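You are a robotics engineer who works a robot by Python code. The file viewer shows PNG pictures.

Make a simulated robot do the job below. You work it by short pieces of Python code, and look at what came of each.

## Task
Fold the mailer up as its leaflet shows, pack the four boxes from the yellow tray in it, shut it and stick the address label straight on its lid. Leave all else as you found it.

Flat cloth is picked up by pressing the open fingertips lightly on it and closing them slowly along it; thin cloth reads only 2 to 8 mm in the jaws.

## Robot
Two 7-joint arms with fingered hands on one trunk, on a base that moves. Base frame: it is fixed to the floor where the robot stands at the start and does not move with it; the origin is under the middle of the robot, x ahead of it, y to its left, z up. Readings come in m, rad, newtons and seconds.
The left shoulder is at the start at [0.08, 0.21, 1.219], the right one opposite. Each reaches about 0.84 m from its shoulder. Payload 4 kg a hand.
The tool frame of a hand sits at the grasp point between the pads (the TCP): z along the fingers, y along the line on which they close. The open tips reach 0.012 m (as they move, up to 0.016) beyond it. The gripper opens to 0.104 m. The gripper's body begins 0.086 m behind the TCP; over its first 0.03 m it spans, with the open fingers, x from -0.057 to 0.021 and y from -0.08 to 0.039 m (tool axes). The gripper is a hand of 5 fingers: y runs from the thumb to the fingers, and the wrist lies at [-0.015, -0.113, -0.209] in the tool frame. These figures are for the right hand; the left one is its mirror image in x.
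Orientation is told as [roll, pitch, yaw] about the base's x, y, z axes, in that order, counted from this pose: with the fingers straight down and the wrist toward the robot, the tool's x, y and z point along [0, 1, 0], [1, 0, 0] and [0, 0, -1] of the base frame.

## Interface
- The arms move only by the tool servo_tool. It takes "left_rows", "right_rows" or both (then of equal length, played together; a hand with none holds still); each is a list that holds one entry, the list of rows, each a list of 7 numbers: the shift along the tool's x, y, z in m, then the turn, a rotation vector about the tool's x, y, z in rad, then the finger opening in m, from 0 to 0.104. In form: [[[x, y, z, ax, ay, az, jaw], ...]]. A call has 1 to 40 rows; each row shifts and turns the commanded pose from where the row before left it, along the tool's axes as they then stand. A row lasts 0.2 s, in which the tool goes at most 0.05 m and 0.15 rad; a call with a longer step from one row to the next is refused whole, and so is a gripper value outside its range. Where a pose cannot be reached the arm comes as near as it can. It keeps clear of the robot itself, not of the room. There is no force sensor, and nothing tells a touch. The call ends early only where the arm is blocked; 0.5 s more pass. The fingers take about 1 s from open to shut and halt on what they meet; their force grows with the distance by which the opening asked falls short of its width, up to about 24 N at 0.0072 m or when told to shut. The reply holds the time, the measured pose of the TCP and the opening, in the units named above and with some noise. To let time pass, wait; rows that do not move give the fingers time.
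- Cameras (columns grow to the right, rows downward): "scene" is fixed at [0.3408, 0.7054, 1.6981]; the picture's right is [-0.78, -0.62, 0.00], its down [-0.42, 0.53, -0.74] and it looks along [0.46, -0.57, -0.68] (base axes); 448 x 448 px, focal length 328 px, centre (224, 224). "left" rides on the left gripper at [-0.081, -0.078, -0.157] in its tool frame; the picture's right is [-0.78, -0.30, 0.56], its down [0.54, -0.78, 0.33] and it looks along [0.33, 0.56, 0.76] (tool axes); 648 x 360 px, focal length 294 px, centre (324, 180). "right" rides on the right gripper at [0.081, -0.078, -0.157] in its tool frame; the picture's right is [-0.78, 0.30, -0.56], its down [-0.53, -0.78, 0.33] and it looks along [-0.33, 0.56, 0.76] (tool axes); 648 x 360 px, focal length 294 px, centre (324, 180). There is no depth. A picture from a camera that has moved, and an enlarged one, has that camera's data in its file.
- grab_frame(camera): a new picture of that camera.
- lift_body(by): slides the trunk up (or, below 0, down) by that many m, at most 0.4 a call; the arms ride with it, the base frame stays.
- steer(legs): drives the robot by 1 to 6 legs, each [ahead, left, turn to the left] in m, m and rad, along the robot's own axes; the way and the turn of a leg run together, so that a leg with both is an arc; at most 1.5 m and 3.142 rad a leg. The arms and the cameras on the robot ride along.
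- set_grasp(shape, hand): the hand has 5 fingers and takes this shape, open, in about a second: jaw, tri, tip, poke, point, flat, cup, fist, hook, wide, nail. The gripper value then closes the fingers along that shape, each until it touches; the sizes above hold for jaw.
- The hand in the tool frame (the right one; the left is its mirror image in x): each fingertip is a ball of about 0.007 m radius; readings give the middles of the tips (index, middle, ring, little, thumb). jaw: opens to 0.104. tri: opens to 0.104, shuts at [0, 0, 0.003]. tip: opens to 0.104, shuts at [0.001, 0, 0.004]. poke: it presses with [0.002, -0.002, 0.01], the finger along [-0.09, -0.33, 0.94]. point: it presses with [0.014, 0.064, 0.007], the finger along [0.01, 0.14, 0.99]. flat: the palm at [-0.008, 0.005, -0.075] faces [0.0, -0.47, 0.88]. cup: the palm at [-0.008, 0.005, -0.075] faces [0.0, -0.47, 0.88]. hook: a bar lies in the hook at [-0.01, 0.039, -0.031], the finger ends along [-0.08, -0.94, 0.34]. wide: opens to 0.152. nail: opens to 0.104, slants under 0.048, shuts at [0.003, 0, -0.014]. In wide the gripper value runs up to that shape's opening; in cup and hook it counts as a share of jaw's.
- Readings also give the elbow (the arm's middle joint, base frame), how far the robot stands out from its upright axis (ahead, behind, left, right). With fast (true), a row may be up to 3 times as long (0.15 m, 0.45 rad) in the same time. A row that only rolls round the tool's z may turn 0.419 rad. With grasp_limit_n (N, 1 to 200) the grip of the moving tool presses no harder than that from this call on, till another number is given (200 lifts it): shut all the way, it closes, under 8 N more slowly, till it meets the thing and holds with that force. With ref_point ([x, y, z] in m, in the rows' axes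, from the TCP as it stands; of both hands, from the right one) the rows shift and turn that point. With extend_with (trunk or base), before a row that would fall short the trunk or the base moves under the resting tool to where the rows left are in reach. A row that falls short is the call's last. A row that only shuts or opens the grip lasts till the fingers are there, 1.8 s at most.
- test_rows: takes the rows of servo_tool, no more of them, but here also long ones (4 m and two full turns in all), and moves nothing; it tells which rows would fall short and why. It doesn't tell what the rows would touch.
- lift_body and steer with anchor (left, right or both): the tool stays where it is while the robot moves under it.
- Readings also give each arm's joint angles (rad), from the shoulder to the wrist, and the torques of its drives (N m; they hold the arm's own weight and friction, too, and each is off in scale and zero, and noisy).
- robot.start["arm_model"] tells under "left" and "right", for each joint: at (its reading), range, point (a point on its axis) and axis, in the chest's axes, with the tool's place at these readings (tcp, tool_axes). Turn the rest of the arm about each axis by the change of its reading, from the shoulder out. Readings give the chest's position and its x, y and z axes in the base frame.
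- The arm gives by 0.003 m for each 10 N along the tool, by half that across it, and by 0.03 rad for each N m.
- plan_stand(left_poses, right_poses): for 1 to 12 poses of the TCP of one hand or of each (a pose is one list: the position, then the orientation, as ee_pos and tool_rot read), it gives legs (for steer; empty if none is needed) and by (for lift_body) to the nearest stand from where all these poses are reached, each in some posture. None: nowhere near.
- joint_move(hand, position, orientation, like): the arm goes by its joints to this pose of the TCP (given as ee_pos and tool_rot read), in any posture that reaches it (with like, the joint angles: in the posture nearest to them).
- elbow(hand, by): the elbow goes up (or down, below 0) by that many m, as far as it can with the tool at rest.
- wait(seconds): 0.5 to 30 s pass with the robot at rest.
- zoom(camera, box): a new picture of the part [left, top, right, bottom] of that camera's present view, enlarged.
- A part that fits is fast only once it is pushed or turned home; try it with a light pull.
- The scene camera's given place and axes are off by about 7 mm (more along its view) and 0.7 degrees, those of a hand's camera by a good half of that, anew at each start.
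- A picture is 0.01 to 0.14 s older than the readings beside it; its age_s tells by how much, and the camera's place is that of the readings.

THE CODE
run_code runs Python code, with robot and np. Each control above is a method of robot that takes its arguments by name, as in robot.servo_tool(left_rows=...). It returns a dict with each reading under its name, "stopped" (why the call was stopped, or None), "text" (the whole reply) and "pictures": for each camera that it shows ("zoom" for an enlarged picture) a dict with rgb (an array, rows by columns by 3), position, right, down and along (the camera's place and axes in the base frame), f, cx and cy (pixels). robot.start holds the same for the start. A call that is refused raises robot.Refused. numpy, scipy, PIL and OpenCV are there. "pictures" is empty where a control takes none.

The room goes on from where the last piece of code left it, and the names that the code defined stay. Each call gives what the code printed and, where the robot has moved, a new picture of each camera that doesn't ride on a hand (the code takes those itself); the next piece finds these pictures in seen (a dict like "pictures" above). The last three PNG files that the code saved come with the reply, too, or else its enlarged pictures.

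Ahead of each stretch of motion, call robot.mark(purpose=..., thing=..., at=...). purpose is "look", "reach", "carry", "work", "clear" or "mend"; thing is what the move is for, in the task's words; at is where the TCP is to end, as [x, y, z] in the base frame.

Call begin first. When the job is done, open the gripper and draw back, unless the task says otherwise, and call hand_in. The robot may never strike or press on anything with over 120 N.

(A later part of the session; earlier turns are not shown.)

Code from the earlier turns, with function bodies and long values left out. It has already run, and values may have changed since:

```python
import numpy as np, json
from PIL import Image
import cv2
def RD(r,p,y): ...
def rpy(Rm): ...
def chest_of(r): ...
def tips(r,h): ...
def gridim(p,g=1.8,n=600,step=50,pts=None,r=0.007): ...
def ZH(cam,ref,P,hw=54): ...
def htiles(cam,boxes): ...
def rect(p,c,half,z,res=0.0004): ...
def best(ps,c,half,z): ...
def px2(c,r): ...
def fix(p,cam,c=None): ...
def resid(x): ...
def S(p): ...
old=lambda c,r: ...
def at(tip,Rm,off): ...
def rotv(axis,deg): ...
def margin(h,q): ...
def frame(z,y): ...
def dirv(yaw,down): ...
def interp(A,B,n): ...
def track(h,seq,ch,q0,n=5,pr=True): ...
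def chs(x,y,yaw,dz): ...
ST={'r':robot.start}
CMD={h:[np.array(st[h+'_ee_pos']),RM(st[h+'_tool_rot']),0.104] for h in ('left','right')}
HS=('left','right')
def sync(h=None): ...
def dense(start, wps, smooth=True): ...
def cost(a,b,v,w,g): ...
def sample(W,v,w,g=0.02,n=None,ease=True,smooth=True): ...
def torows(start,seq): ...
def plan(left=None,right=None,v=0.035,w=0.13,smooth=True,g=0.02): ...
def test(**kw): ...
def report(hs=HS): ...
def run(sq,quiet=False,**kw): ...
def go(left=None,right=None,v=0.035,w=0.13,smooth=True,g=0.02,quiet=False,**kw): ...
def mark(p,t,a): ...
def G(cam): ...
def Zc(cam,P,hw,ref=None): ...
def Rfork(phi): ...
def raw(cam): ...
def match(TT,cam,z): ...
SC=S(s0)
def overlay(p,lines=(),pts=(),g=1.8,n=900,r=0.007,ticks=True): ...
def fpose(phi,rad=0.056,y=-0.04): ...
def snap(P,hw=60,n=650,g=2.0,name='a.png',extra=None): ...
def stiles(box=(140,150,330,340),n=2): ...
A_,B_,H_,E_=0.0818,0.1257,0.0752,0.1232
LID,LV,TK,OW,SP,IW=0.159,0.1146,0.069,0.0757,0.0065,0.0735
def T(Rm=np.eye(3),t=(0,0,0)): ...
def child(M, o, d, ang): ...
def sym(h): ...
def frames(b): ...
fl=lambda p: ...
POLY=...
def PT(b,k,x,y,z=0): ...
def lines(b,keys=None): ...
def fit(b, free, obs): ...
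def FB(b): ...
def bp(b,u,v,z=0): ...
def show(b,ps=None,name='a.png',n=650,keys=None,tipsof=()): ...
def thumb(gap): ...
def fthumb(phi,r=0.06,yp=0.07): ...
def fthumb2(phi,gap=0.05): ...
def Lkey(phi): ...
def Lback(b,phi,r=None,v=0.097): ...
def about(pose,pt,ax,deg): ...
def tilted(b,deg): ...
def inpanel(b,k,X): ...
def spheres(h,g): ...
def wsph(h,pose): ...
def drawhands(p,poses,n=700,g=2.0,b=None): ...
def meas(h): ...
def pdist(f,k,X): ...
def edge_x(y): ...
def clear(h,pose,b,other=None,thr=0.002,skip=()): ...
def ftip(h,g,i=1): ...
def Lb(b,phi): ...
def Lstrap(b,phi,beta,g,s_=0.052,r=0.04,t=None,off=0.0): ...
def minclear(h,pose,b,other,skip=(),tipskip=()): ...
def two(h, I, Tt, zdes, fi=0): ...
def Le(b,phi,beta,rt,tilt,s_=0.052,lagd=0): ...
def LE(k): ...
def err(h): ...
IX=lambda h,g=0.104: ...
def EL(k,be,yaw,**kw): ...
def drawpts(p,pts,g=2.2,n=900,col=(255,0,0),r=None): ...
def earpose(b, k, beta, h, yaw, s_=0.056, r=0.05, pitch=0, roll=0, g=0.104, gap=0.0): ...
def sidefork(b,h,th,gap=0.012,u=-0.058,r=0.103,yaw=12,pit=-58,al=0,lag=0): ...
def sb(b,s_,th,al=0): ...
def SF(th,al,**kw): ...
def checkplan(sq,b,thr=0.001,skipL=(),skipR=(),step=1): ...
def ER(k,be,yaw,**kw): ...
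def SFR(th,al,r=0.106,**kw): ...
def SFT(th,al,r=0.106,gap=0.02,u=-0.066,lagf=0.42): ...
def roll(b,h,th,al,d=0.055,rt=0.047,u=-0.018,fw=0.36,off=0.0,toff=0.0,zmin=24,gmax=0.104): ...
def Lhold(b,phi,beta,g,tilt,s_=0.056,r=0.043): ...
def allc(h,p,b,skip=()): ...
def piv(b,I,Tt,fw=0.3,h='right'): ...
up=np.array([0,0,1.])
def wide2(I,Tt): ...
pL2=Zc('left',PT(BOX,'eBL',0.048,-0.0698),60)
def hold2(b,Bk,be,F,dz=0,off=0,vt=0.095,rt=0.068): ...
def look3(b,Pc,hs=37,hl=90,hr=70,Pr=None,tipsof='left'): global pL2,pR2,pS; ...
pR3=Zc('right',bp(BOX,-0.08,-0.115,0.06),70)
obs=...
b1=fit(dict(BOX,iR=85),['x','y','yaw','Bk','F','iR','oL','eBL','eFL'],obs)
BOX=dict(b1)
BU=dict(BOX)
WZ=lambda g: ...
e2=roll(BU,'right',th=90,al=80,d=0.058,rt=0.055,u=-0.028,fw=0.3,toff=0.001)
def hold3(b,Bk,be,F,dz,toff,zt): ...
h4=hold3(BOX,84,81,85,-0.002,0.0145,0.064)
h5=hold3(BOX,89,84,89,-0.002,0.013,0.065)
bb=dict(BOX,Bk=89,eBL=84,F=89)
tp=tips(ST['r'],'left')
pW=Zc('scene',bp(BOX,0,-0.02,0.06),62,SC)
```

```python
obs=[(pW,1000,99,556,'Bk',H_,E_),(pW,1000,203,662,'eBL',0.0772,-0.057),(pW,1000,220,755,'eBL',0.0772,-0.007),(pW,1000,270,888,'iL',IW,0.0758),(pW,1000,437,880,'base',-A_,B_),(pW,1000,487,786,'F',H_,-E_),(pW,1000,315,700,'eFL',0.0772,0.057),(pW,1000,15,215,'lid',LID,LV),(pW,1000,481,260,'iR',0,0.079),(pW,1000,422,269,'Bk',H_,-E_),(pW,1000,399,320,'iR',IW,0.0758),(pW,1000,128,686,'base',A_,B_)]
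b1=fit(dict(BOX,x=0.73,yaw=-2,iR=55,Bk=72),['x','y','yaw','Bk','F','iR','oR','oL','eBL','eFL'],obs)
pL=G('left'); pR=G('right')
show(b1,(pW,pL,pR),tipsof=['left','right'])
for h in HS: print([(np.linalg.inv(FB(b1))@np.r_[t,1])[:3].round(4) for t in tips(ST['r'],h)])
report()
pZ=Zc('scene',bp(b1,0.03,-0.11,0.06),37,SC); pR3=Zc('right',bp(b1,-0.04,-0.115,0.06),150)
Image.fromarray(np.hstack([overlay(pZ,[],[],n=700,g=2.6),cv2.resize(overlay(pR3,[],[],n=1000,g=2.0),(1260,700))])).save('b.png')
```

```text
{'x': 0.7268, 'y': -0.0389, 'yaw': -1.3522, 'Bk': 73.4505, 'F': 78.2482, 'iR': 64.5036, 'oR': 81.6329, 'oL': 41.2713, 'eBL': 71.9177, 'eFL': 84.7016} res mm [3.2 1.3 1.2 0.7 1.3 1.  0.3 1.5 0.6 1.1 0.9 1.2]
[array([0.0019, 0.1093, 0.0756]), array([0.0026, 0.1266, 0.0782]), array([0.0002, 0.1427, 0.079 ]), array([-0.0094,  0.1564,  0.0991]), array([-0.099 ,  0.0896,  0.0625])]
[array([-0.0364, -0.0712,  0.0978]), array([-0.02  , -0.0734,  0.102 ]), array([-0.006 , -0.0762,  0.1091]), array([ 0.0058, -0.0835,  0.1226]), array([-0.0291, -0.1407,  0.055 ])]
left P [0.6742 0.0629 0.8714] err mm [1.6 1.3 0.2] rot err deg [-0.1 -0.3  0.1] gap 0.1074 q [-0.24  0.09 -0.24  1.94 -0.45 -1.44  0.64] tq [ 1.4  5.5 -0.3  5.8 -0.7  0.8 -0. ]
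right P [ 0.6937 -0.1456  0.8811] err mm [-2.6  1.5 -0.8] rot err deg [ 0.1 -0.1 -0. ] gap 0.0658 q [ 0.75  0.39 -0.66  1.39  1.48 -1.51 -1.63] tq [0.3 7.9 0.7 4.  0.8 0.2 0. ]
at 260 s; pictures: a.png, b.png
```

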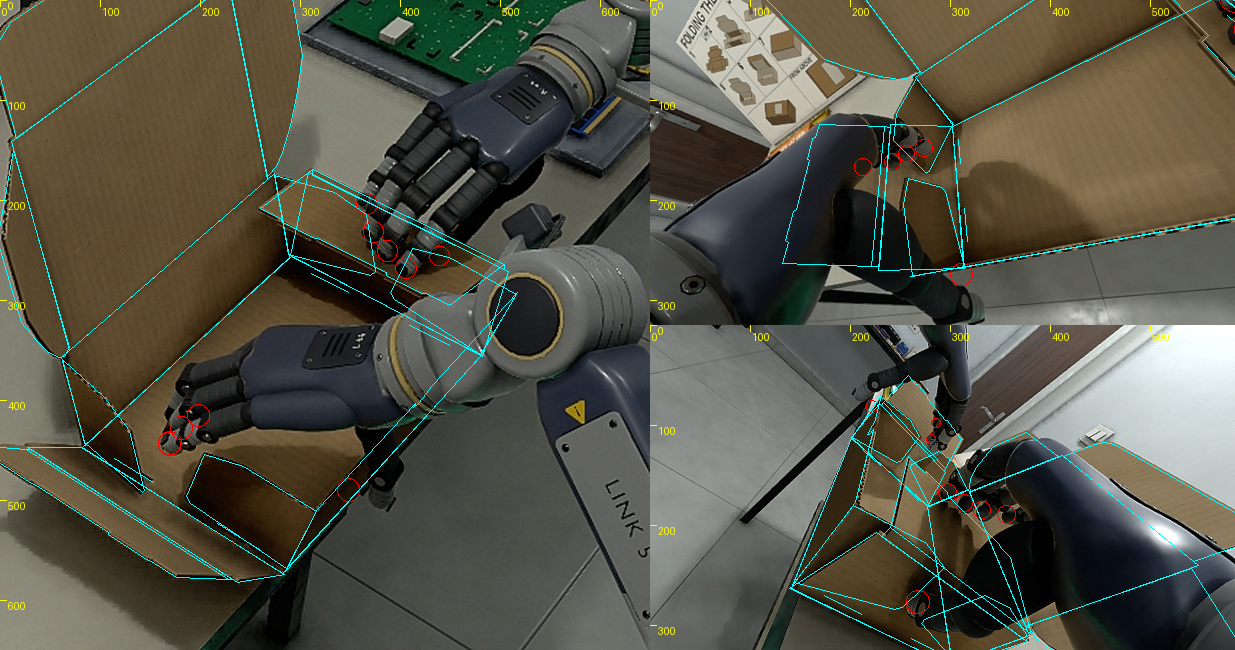

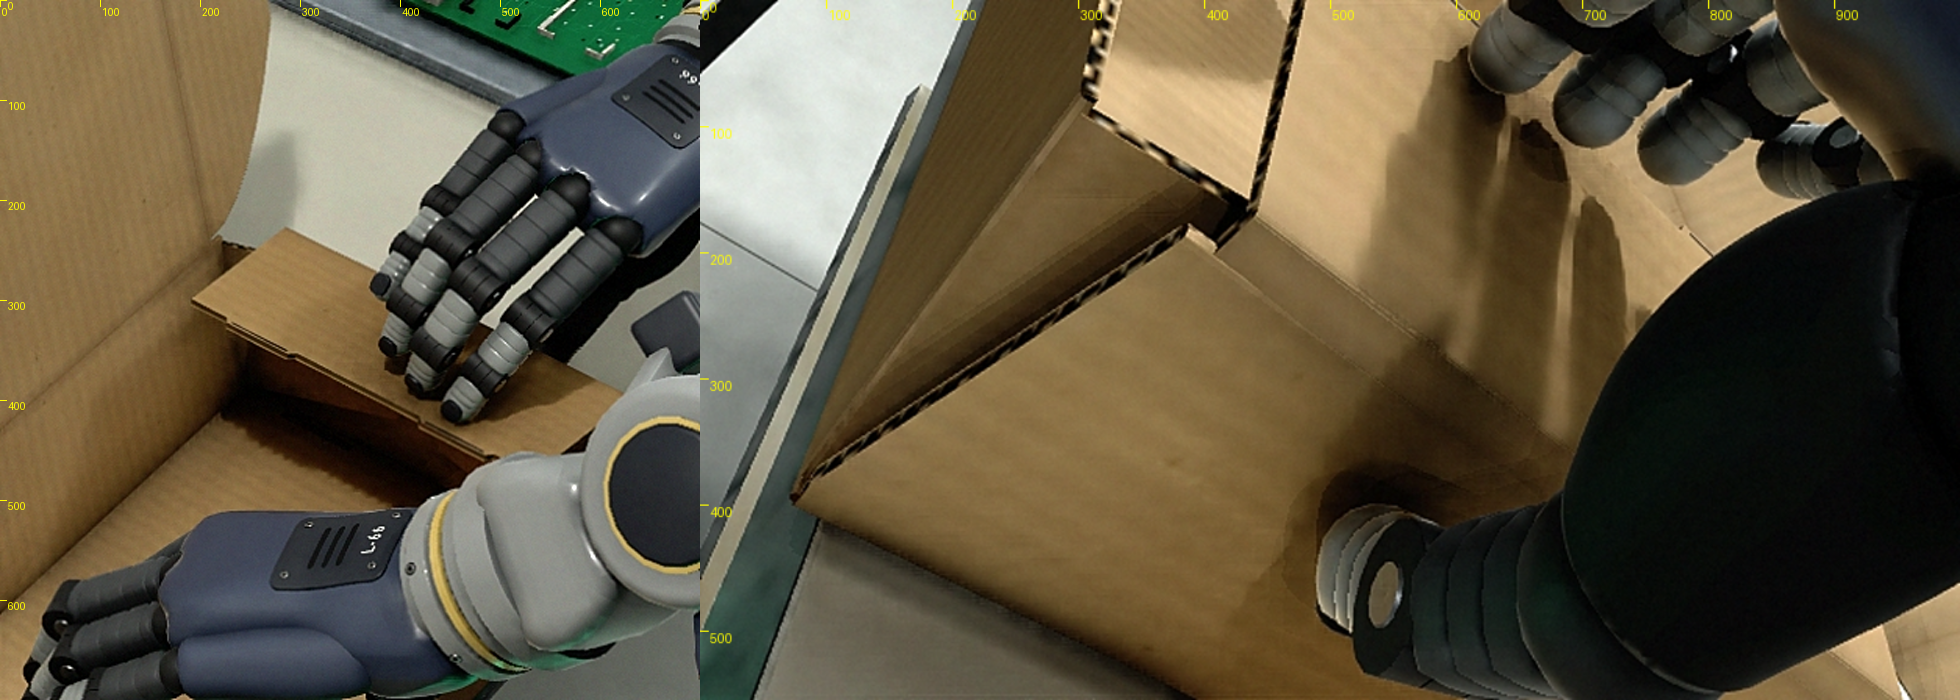

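```python
def fresh():
    r=robot.grab_frame(camera='left'); 
    if 'left_fingertips' in r: ST['r']=r
    return r
r=fresh(); print(list(r.keys())[:12]); print(r.get('left_fingertips'),r.get('left_finger_gap'))
BOX=dict(b1); Bi=np.linalg.inv(FB(BOX)); B3=FB(BOX)[:3,:3]
MW=np.array([0.0106,0.0816,-0.0111]); TW=np.array([-0.002,-0.0841,-0.0146]); SPAN=np.linalg.norm(MW-TW)
def hold4(b,Bk,be,dz,yaw,zt,s_=0.042):
    I=PT(dict(b,Bk=Bk,eBL=be),'eBL',s_,-0.0702-0.007)+up*dz
    dzz=I[2]-(0.801+zt); hh=np.sqrt(SPAN**2-dzz**2); a=np.radians(yaw+b['yaw']); d=np.array([hh*np.cos(a),hh*np.sin(a),dzz])
    t=(MW-TW)/SPAN; z0=np.array([0,0,1.])
    Rm=frame(-up-d*(-up@d)/(d@d),d)@frame(z0-t*(z0@t),t).T
    return at(I,Rm,MW),Rm,0.152
H=[hold4(BOX,73.5,72,0.012,10,0.094),hold4(BOX,73.5,72,0.0,10,0.088),hold4(BOX,80,82,-0.001,10,0.078),hold4(BOX,89,87,-0.002,13,0.067),hold4(BOX,89,87,-0.002,22,0.067),hold4(BOX,89,87,-0.002,32,0.067)]
for p in H: print(p[0].round(4),np.degrees(rpy(p[1])).round(1),(Bi@np.r_[p[0]+p[1]@MW,1]).round(4),(Bi@np.r_[p[0]+p[1]@TW,1]).round(4),clear('left',(p[0],p[1],0.104),BOX,meas('right'),thr=0.01,skip=list(POLY)))
track('left',[(str(i),p[0],p[1]) for i,p in enumerate(H)],chest_of(ST['r']),ST['r']['left_joint angles'])
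print((Bi@np.r_[CMD['left'][0],1]))
```

```text
['stopped', 'text', 'taken', 'pictures']
None None
[0.7153 0.0791 0.8839] [ 0.2 -2.4  4.3] [0.0654 0.1362 0.0974 1.    ] [-0.0982  0.1073  0.094   1.    ] 
[0.7149 0.079  0.8748] [ 0.  -0.3  4.3] [0.0654 0.1362 0.0854 1.    ] [-0.0982  0.1073  0.088   1.    ] 
[0.7041 0.0722 0.8683] [ 0.2 -2.7  4.3] [0.0542 0.129  0.0822 1.    ] [-0.1094  0.1002  0.078   1.    ] 
[0.6924 0.0648 0.8597] [ 0.3 -4.3  7.3] [0.0412 0.1254 0.0759 1.    ] [-0.1205  0.0881  0.067   1.    ] 
[0.6966 0.0528 0.8597] [ 0.3 -4.3 16.3] [0.0412 0.1254 0.0759 1.    ] [-0.1127  0.0632  0.067   1.    ] 
[0.7034 0.0403 0.8597] [ 0.3 -4.3 26.3] [0.0412 0.1254 0.0759 1.    ] [-0.0995  0.0374  0.067   1.    ] 
0 0.000 m0.56(j6) [-0.1269  0.2497 -0.1642  1.8414 -0.1991 -1.4427  0.3348] [0.354  0.1618 0.9226 0.5926 0.0842 1.0883]
1 0.000 m0.55(j6) [-0.1238  0.2595 -0.1588  1.8103 -0.1803 -1.4533  0.3312] [0.3568 0.1616 0.9232 0.5995 0.0853 1.0834]
2 0.000 m0.57(j6) [-0.1437  0.1882 -0.1789  1.8501 -0.2289 -1.3931  0.3717] [0.3359 0.1639 0.9198 0.5802 0.0772 1.0721]
3 0.000 m0.62(j6) [-0.1814  0.1303 -0.2073  1.8676 -0.3217 -1.3618  0.4864] [0.319  0.1662 0.9182 0.5629 0.0621 1.0599]
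4 0.000 m0.55(j6) [-0.2509  0.1927 -0.2415  1.8013 -0.4472 -1.4559  0.7136] [0.3374 0.1607 0.92   0.5691 0.0299 1.0599]
5 0.000 m0.43(j6) [-0.323   0.2815 -0.2607  1.6995 -0.54   -1.5731  0.9332] [ 0.362   0.1499  0.9246  0.5818 -0.0043  1.0599]
[-0.0565  0.0992  0.0702  1.    ]
at 260 s; pictures: none, as the robot has not moved
```

```python
W0=(CMD['left'][0]+np.array([0.004,0.003,0.024]),CMD['left'][1],0.135)
Hh=hold4(BOX,73.5,72,0.008,10,0.094)
mark('mend','back-left ear of the mailer',Hh[0])
go(left=[W0,(H[0][0]+np.array([-0.008,0,0.008]),H[0][1],0.152),Hh],v=0.02,w=0.08,g=0.012,grasp_limit_n=200); print(ST['r']['left_fingertips'])
look3(BOX,PT(BOX,'eBL',0.042,-0.07),hl=60,hr=50)
tp=tips(ST['r'],'left'); print((np.linalg.inv(frames(BOX)['eBL'])@np.r_[tp[1],1]).round(4))
```

```text
left P [0.7139 0.0785 0.8816] err mm [-1.1 -0.5 -0.3] rot err deg [ 0.1  0.1 -0.1] gap 0.1522 q [-0.13  0.26 -0.16  1.84 -0.18 -1.47  0.33] tq [ 1.3  7.1 -0.4  6.3 -0.4  0.9 -0.1]
[[-0.0056, 0.0813, -0.0146], [0.0116, 0.0831, -0.0125], [0.0265, 0.0835, -0.0171], [0.0454, 0.0755, -0.0352], [-0.0004, -0.0845, -0.0152]]
[ 0.0444 -0.086   0.0003  1.    ]
at 262 s; pictures: scene, a.png
```

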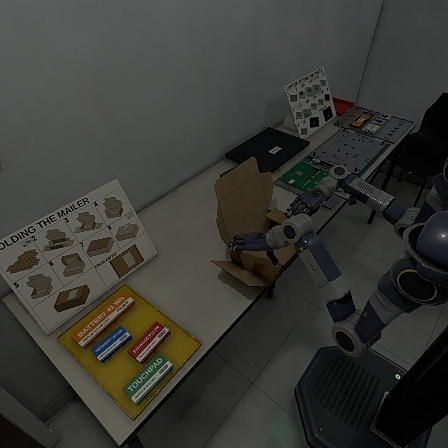

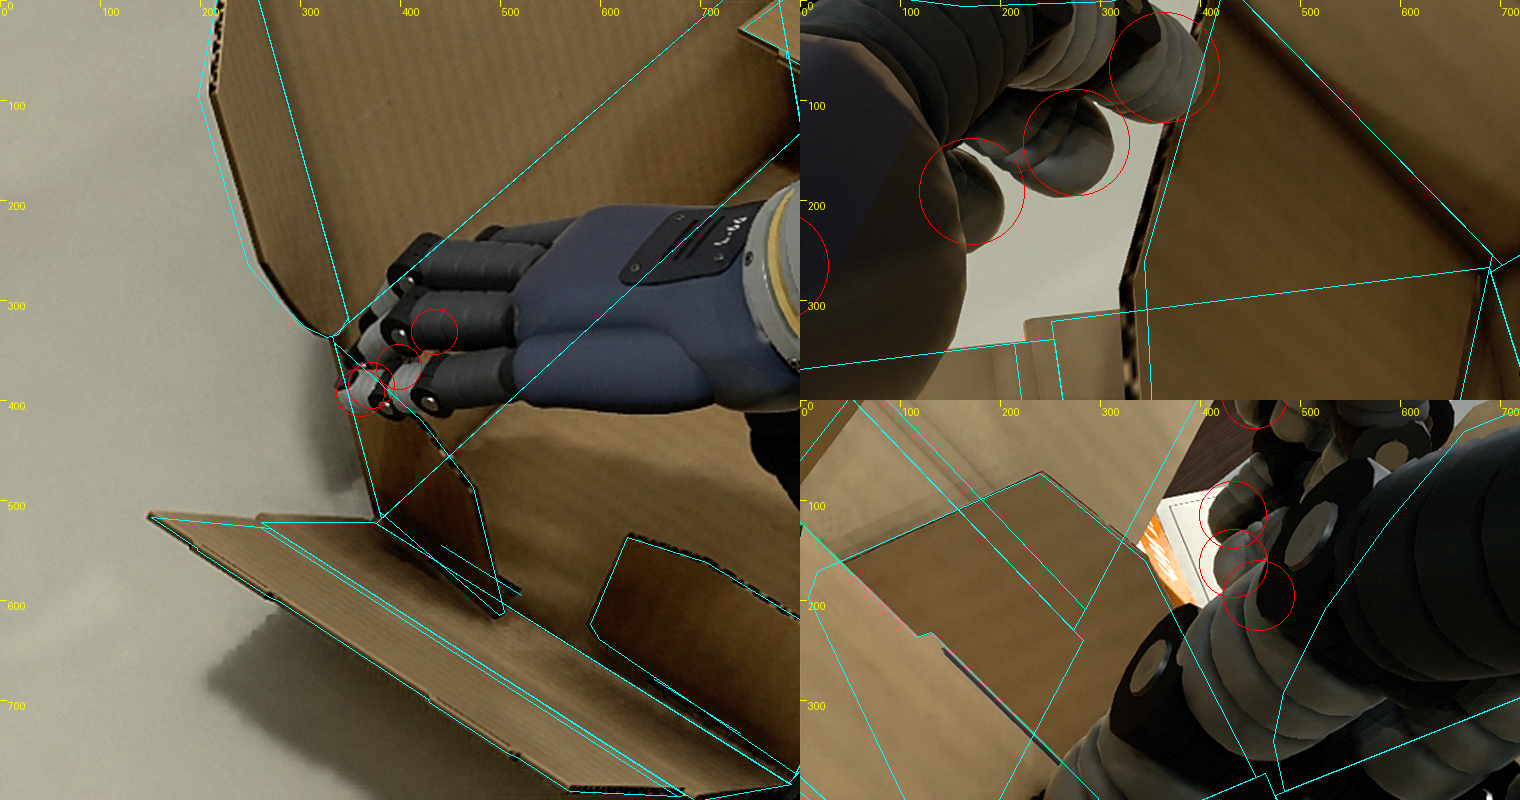

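```python
MW=np.array([0.0116,0.0831,-0.0125]); TW=np.array([-0.0004,-0.0845,-0.0152]); SPAN=np.linalg.norm(MW-TW)
H=[hold4(BOX,73.5,72,-0.001,10,0.088),hold4(BOX,77,77,-0.002,10,0.083),hold4(BOX,81,83,-0.003,10,0.077),hold4(BOX,89,87,-0.003,12,0.068)]
mark('work','back wall of the mailer',H[-1][0])
go(left=H,v=0.005,w=0.04); print(ST['r']['left_fingertips']); report(['right'])
bb=dict(BOX,Bk=89,eBL=87)
look3(bb,PT(bb,'eBL',0.042,-0.07),hl=70,hr=50)
tp=tips(ST['r'],'left'); print((np.linalg.inv(frames(bb)['eBL'])@np.r_[tp[1],1]).round(4))
pW=Zc('scene',bp(BOX,0,-0.02,0.06),62,SC)
Image.fromarray(overlay(pW,lines(bb),[],n=1000,g=2.4)).save('b.png')
```

```text
left P [0.6906 0.0649 0.8605] err mm [0.1 0.3 1.9] rot err deg [ 0.1 -0.8 -0.3] gap 0.152 q [-0.18  0.12 -0.2   1.89 -0.3  -1.36  0.46] tq [ 1.2  4.4 -0.5  4.7 -0.3  0.1 -0.1]
[[-0.0056, 0.0813, -0.0146], [0.0095, 0.0833, -0.0132], [0.0265, 0.0835, -0.0171], [0.0454, 0.0755, -0.0352], [-0.0004, -0.0845, -0.0152]]
right P [ 0.6935 -0.1459  0.881 ] err mm [-2.8  1.2 -0.9] rot err deg [ 0.1 -0.   0.2] gap 0.0665 q [ 0.75  0.39 -0.66  1.39  1.48 -1.51 -1.64] tq [0.4 7.6 0.8 4.1 0.9 0.4 0. ]
[ 0.0416 -0.078   0.0022  1.    ]
at 265 s; pictures: scene, a.png, b.png
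```

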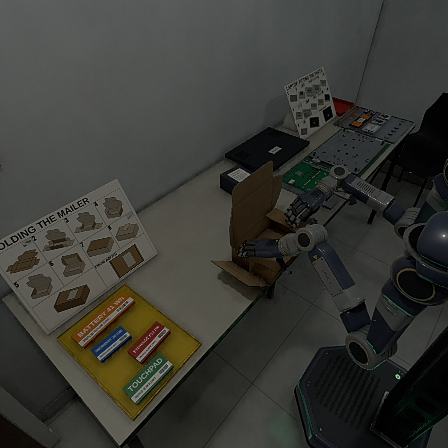

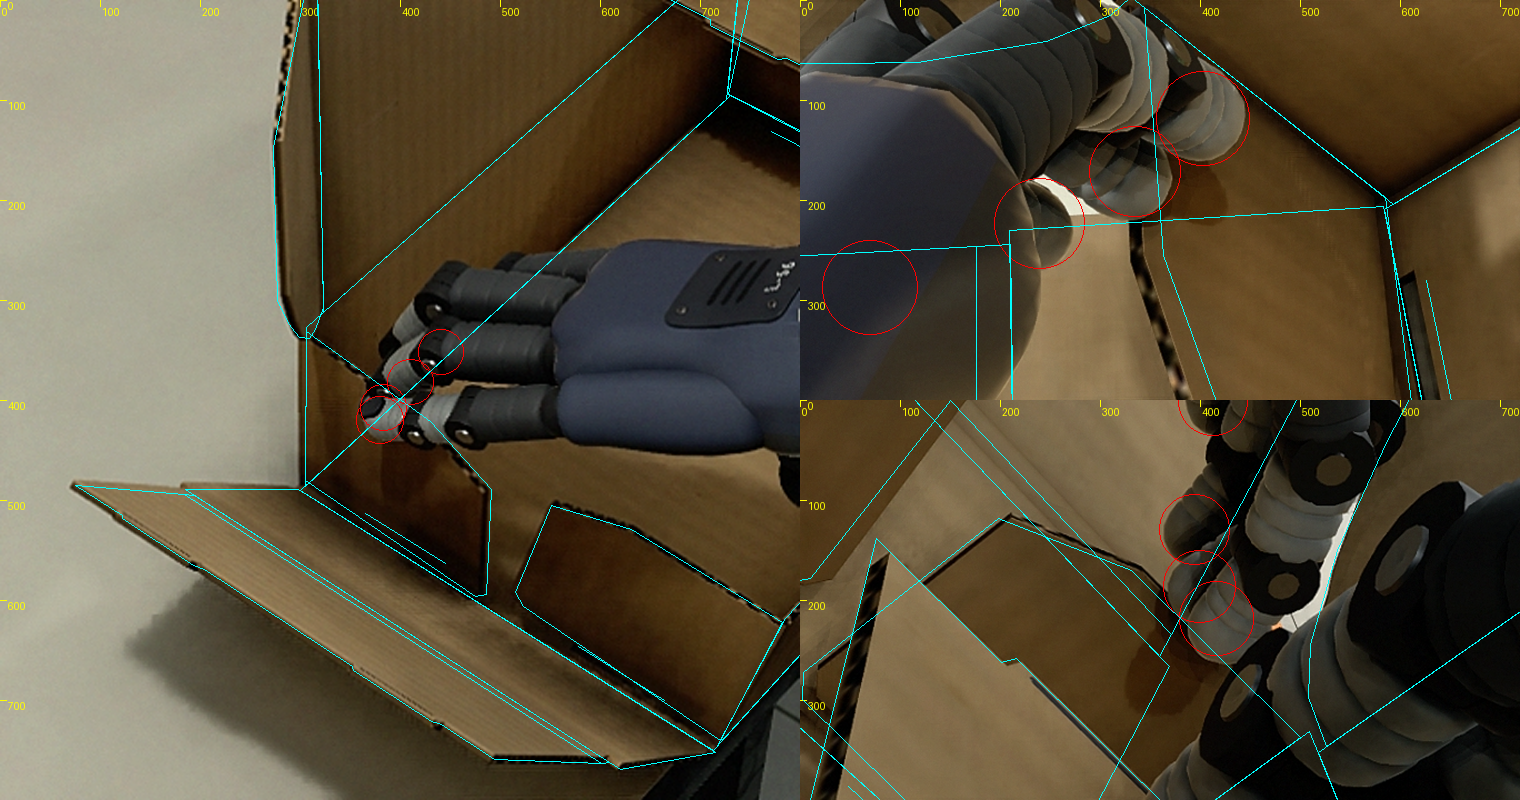

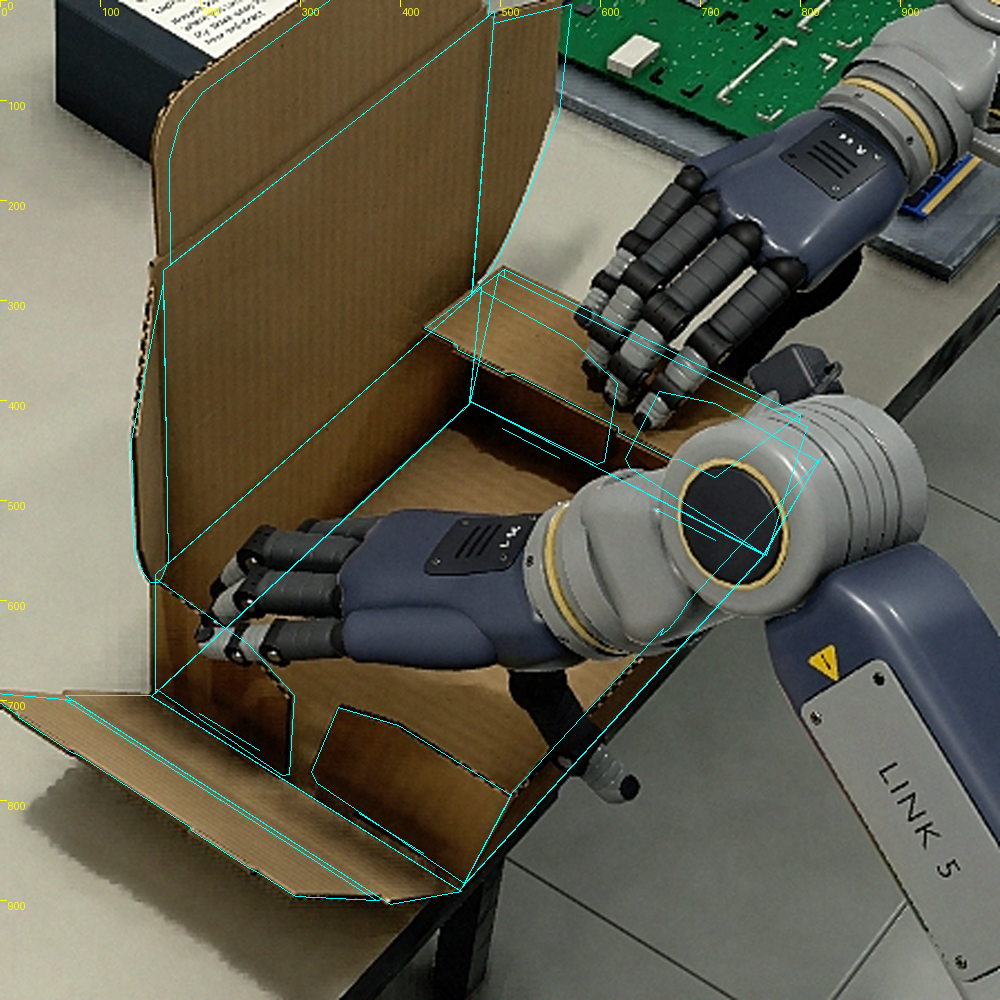

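```python
H2=[hold4(BOX,89.5,86,-0.0035,y_,0.068) for y_ in (18,26,34)]
mark('work','front wall of the mailer',H2[-1][0])
go(left=H2,v=0.01,w=0.06); print(ST['r']['left_fingertips']); report(['right'])
bb=dict(BOX,Bk=89,eBL=87,F=88)
look3(bb,bp(BOX,-0.02,0.1,0.06),hl=140,hr=110,Pr=bp(BOX,-0.08,-0.1,0.06))
tp=tips(ST['r'],'left'); print((np.linalg.inv(frames(bb)['eBL'])@np.r_[tp[1],1]).round(4),(np.linalg.inv(frames(bb)['F'])@np.r_[tp[4],1]).round(4))
pW=Zc('scene',bp(BOX,0,-0.02,0.06),62,SC)
Image.fromarray(overlay(pW,lines(bb),[],n=1000,g=2.4)).save('b.png')
```

```text
left P [0.7035 0.036  0.8615] err mm [-0.  -0.7  3.3] rot err deg [ 0.3 -0.4 -0.5] gap 0.1515 q [-0.34  0.3  -0.26  1.69 -0.54 -1.61  0.96] tq [ 1.5  6.1 -0.1  3.8 -0.3  0.2  0.1]
[[-0.0056, 0.0813, -0.0146], [0.0117, 0.0831, -0.0125], [0.0265, 0.0835, -0.0171], [0.0446, 0.0758, -0.0352], [0.0003, -0.0845, -0.0161]]
right P [ 0.6933 -0.1458  0.8812] err mm [-3.   1.3 -0.7] rot err deg [ 0.1 -0.   0.2] gap 0.0668 q [ 0.75  0.39 -0.66  1.39  1.48 -1.51 -1.64] tq [0.2 7.6 0.8 4.2 0.8 0.3 0. ]
[ 0.0424 -0.0774  0.0005  1.    ] [ 0.072  -0.0326 -0.0152  1.    ]
at 267 s; pictures: scene, a.png, b.png
```

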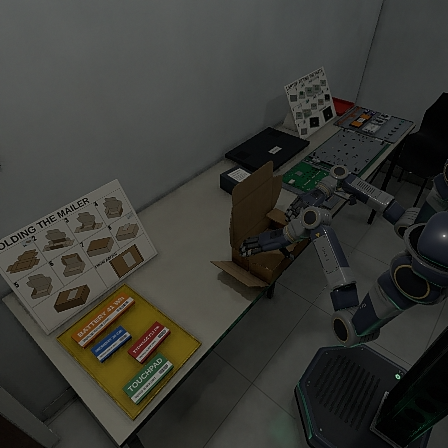

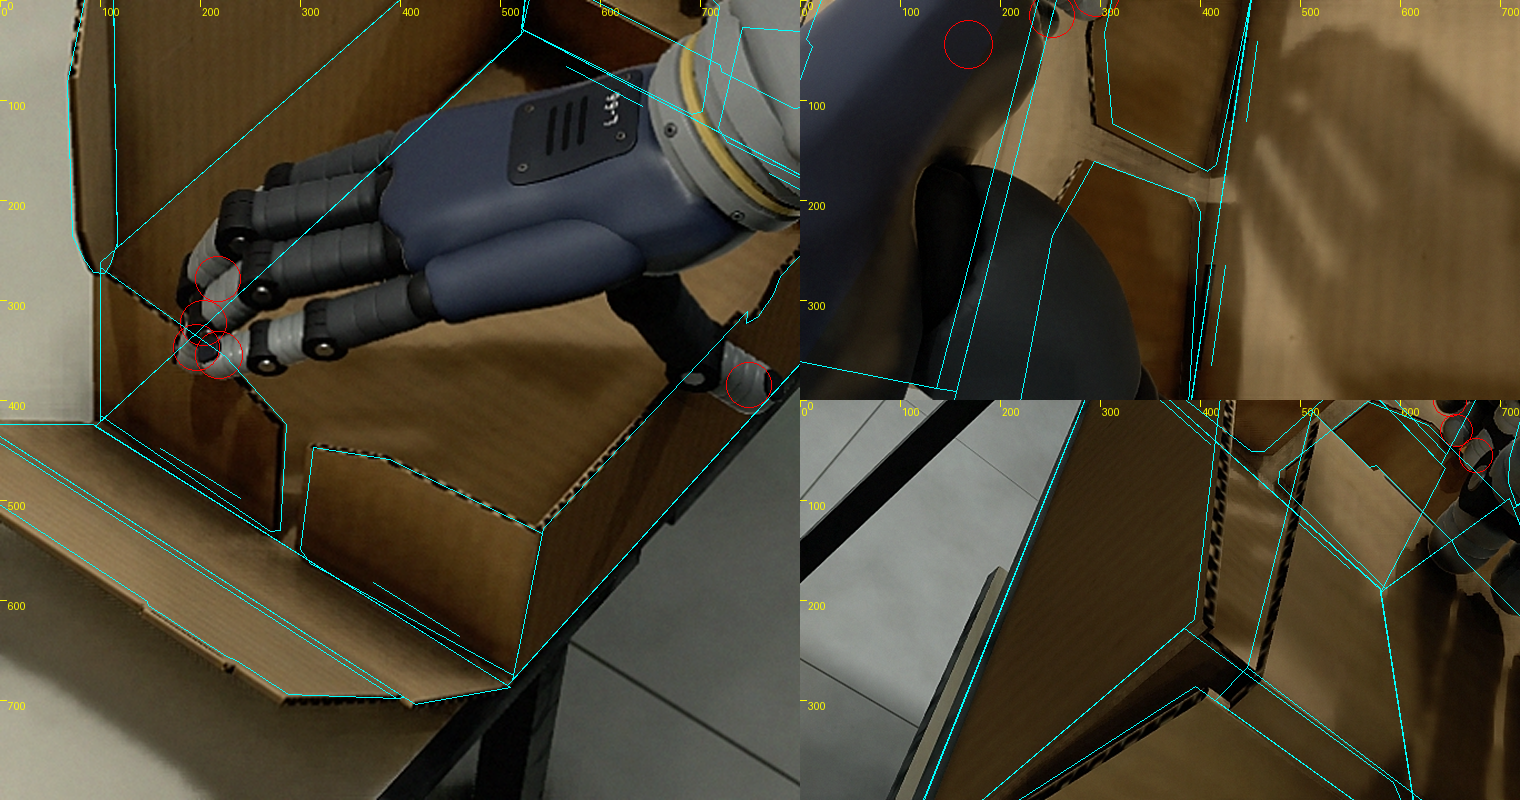

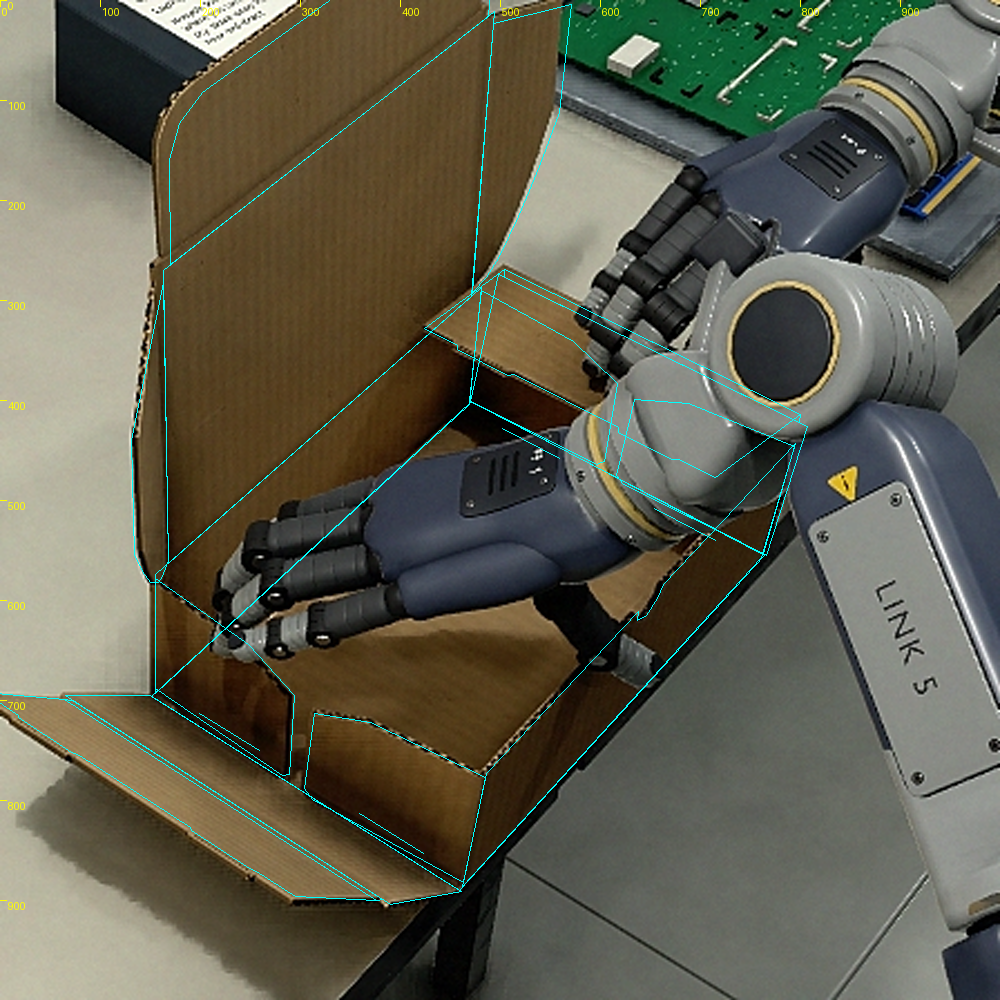

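```python
BOX=dict(BOX,Bk=88.5,F=88,eBL=86,eFL=87,eBR=90,eFR=90); BU=dict(BOX)
K3=[dict(th=88,al=92,d=0.057,rt=0.054,u=-0.033,fw=0.3),dict(th=90,al=110,d=0.057,rt=0.051,u=-0.031,fw=0.3),dict(th=90,al=130,d=0.056,rt=0.046,u=-0.030,fw=0.3),dict(th=90,al=152,d=0.053,rt=0.041,u=-0.029,fw=0.3)]
k3=[roll(BU,'right',**k) for k in K3]
for k,p in zip(K3,k3): print(k['al'],p[0].round(3),np.degrees(rpy(p[1])).round(0),round(p[2],3),clear('right',p,sb(BU,'R',k['th'],k['al']),(meas('left')[0],meas('left')[1],0.104),thr=0.002))
mark('work','right inner wall of the mailer',k3[-1][0])
go(right=k3,v=0.012,w=0.08,g=0.006); report(['left']); print(ST['r']['right_fingertips'])
bb=sb(BOX,'R',90,152)
look3(bb,bp(BOX,0.0,-0.11,0.05),hl=130,hr=90,Pr=bp(BOX,-0.07,-0.11,0.05),tipsof='right')
pW=Zc('scene',bp(BOX,0,-0.02,0.06),62,SC)
Image.fromarray(overlay(pW,lines(bb),[],n=1000,g=2.4)).save('b.png')
```

```text
92 [ 0.693 -0.141  0.876] [-15. -28.  84.] 0.062 oR:ttip 0, iR:itip 0
110 [ 0.695 -0.138  0.865] [-16. -15.  84.] 0.057 oR:ttip 0, iR:itip 0
130 [ 0.696 -0.141  0.853] [-16.  -5.  84.] 0.047 oR:ttip 0, iR:itip 0
152 [ 0.697 -0.148  0.843] [-17.   5.  82.] 0.032 oR:ttip 0, iR:itip 0
right P [ 0.6966 -0.1488  0.8441] err mm [-0.6 -0.6  1.5] rot err deg [-0.2 -0.2  0.2] gap 0.0294 q [ 0.64  0.41 -0.91  1.68  0.71 -1.42 -1.17] tq [-1.2  5.3  0.1  3.9  0.8  1.1  0. ]
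left P [0.7037 0.0361 0.861 ] err mm [ 0.2 -0.6  2.8] rot err deg [ 0.1 -0.2 -0.2] gap 0.1513 q [-0.34  0.3  -0.26  1.69 -0.54 -1.61  0.96] tq [ 0.9  6.6 -0.4  4.2 -0.2  0.3 -0. ]
[[0.0059, 0.0191, 0.0028], [-0.0113, 0.0219, 0.0025], [-0.0271, 0.021, -0.0004], [-0.0427, 0.0234, -0.0116], [-0.0006, -0.0164, 0.0008]]
at 270 s; pictures: scene, a.png, b.png
```

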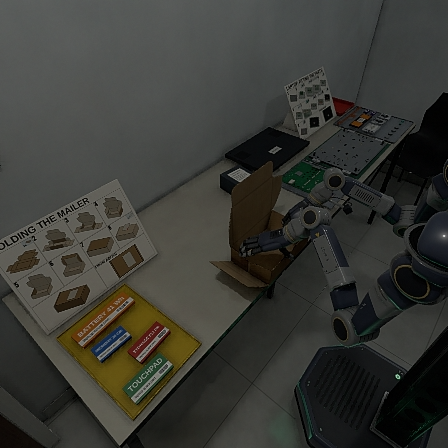

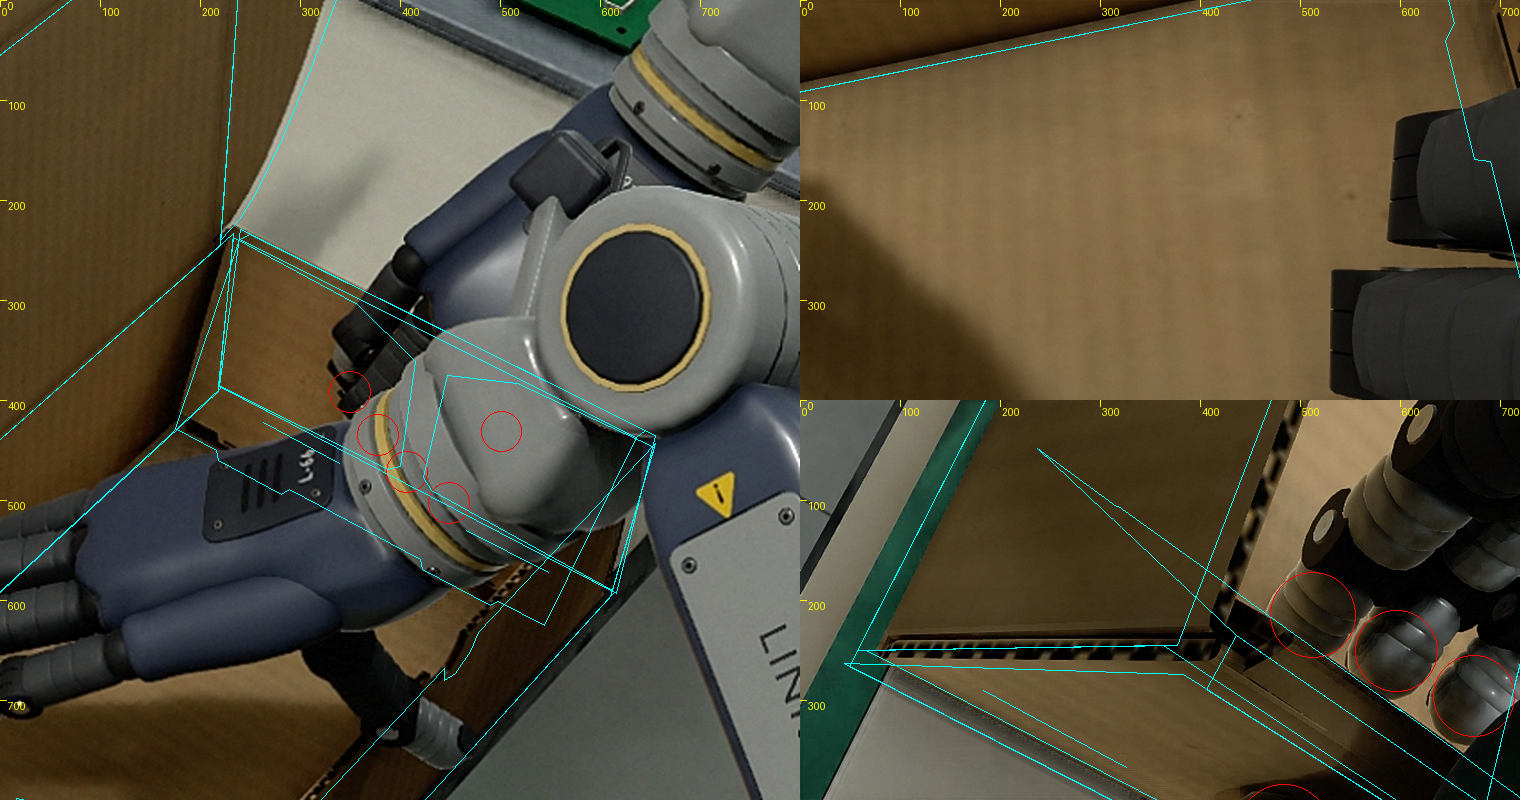

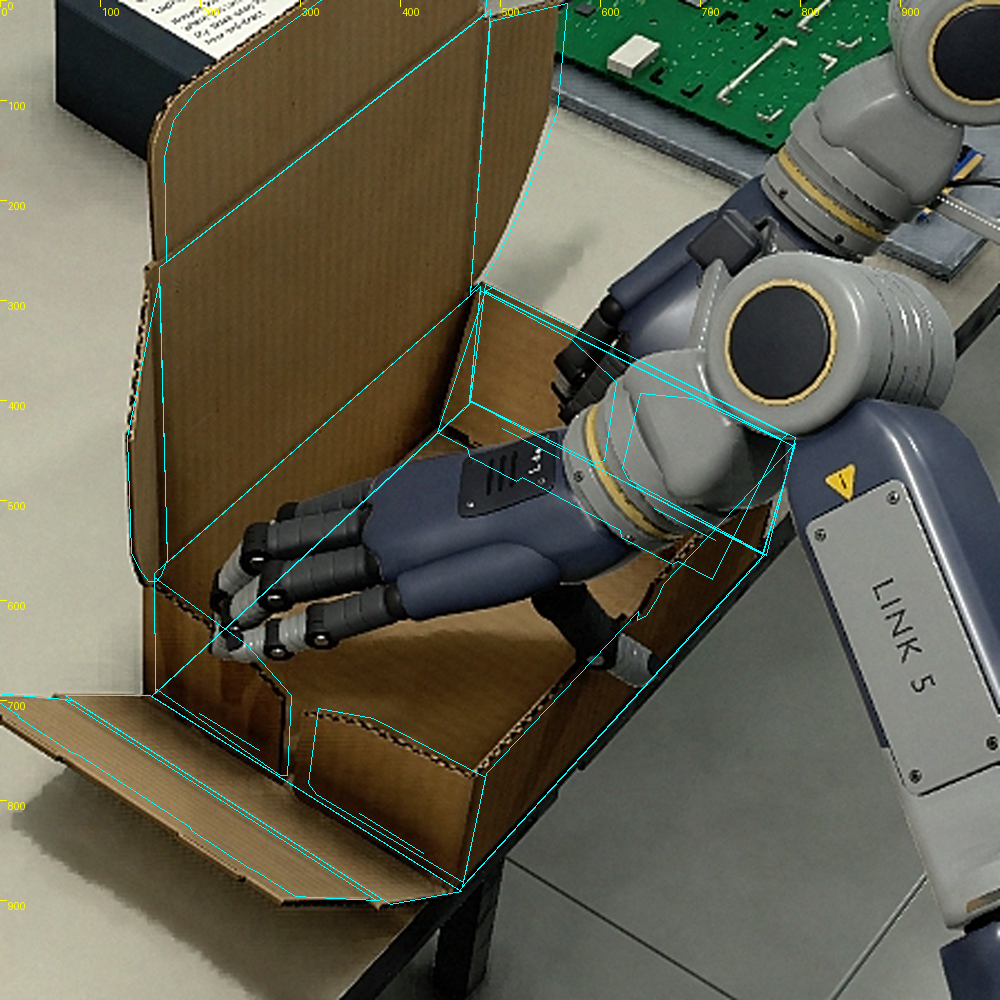

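```python
Rf=rotv([0,0,1],BOX['yaw'])@RD(-15,2,90)
k4=[roll(BU,'right',th=90,al=166,d=0.051,rt=0.038,u=-0.029,fw=0.29),(bp(BOX,-0.025,-0.121,0.0345),Rf,0.008)]
k4[0]=(k4[0][0],rotv([0,0,1],BOX['yaw'])@RD(-16,5,87),k4[0][2])
print([(p[0].round(4),p[2]) for p in k4])
mark('work','right inner wall of the mailer',k4[-1][0])
go(right=k4,v=0.005,w=0.05,g=0.005,quiet=True)
r=robot.servo_tool(right_rows=[[[0,0,0,0,0,0,0.0]]*2],grasp_limit_n=200); ST['r']=r; CMD['right'][2]=0.0; report(); print(r['right_fingertips'])
bb=sb(BOX,'R',90,180)
look3(None,bp(BOX,0.03,-0.11,0.03),hl=130,hr=90,Pr=bp(BOX,-0.07,-0.11,0.05),tipsof=None)
pW=Zc('scene',bp(BOX,0,-0.02,0.06),62,SC)
Image.fromarray(overlay(pW,lines(bb),[],n=1000,g=2.4)).save('b.png')
```

```text
[(array([ 0.6971, -0.1538,  0.8383]), 0.021114106038324303), (array([ 0.6989, -0.1593,  0.8355]), 0.008)]
left P [0.704  0.0379 0.8596] err mm [0.5 1.2 1.4] rot err deg [-0.  -0.3 -0. ] gap 0.1522 q [-0.34  0.3  -0.26  1.69 -0.54 -1.61  0.97] tq [ 1.1  6.4 -0.4  4.1 -0.5  0.1 -0.1]
right P [ 0.6956 -0.1565  0.8368] err mm [-3.3  2.8  1.3] rot err deg [-0.  -0.1  0.4] gap 0.0168 q [ 0.67  0.45 -0.88  1.58  0.88 -1.46 -1.34] tq [ 1.7  8.5  1.5  3.2 -0.1  0.9 -0. ]
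[[0.006, 0.0159, 0.0038], [-0.0115, 0.0159, 0.0026], [-0.0267, 0.0135, 0.0006], [-0.0429, 0.0135, -0.0119], [0.0004, -0.0085, 0.0011]]
at 273 s; pictures: scene, a.png, b.png
```

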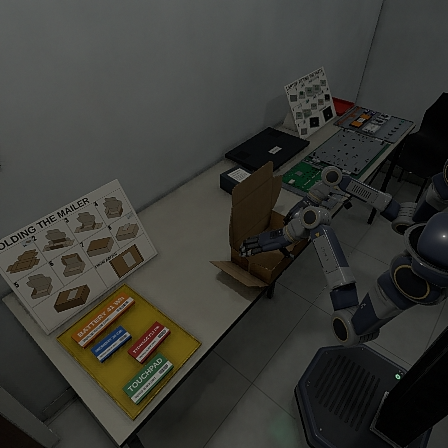

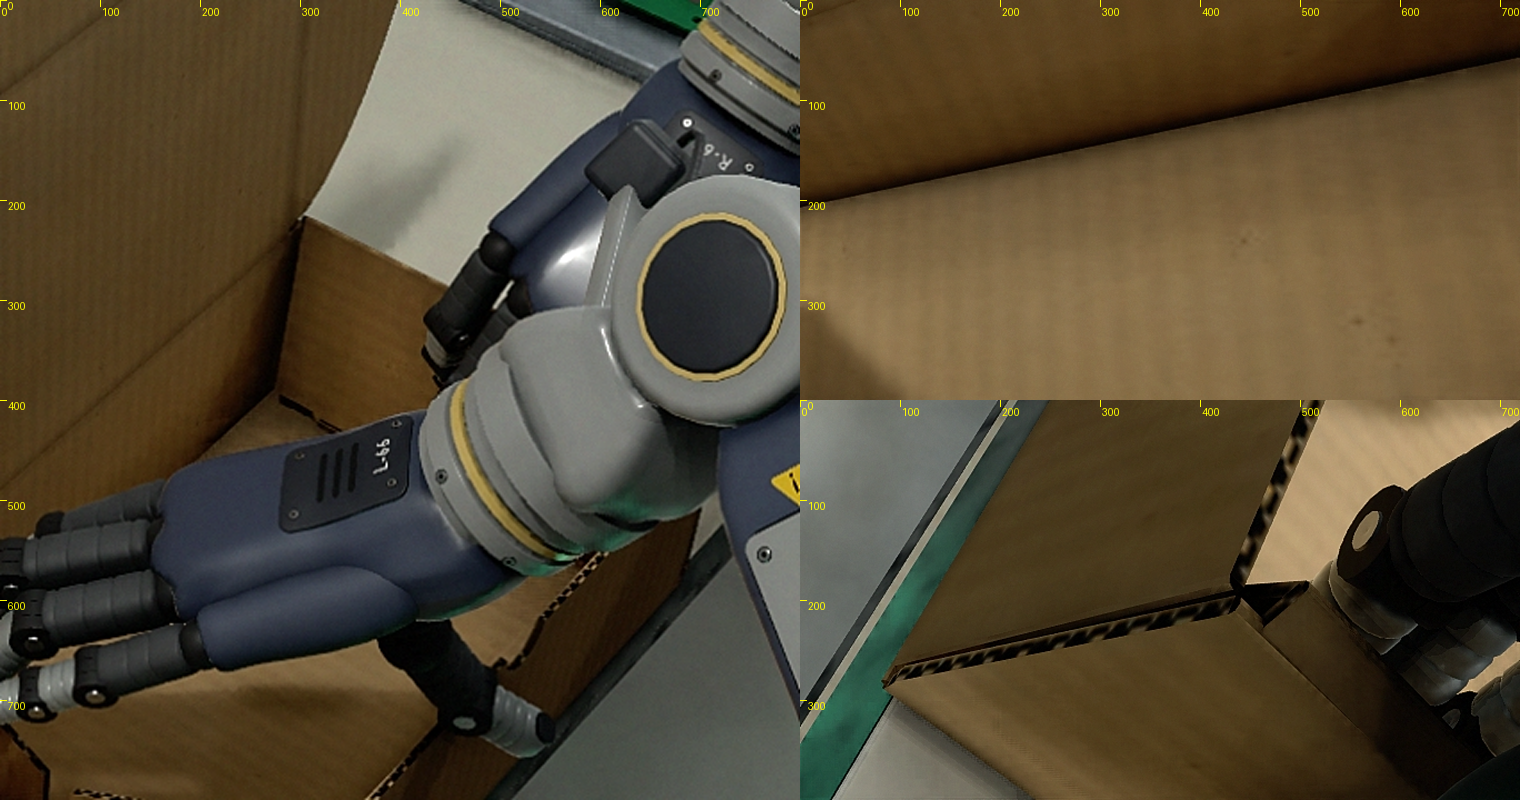

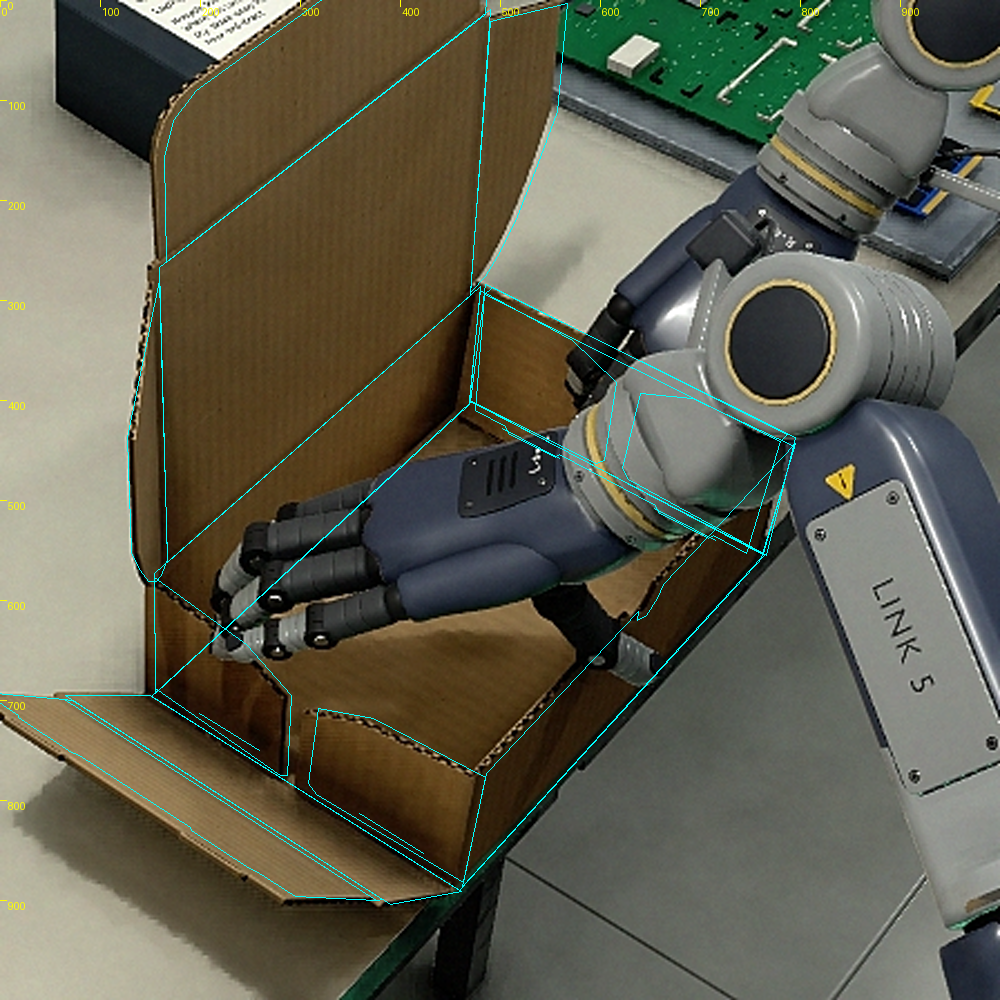

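```python
pZ=Zc('scene',bp(BOX,0.045,-0.115,0.02),14,SC)
pR3=Zc('right',bp(BOX,-0.075,-0.12,0.072),35)
Image.fromarray(np.hstack([overlay(pZ,[],[],n=700,g=3.0),overlay(pZ,lines(bb),[],n=700,g=3.0)])).save('a.png')
Image.fromarray(overlay(pR3,[],[],n=1000,g=3.0)).save('b.png')
print(pZ['rgb'].shape); print([(Bi@np.r_[t,1])[:3].round(4) for t in tips(ST['r'],'right')])
```

```text
(448, 448, 3)
[array([-0.0333, -0.1026,  0.03  ]), array([-0.0167, -0.1023,  0.0357]), array([-0.0025, -0.1044,  0.0417]), array([ 0.0099, -0.1037,  0.058 ]), array([-0.0284, -0.1268,  0.0349])]
at 273 s; pictures: a.png, b.png
```

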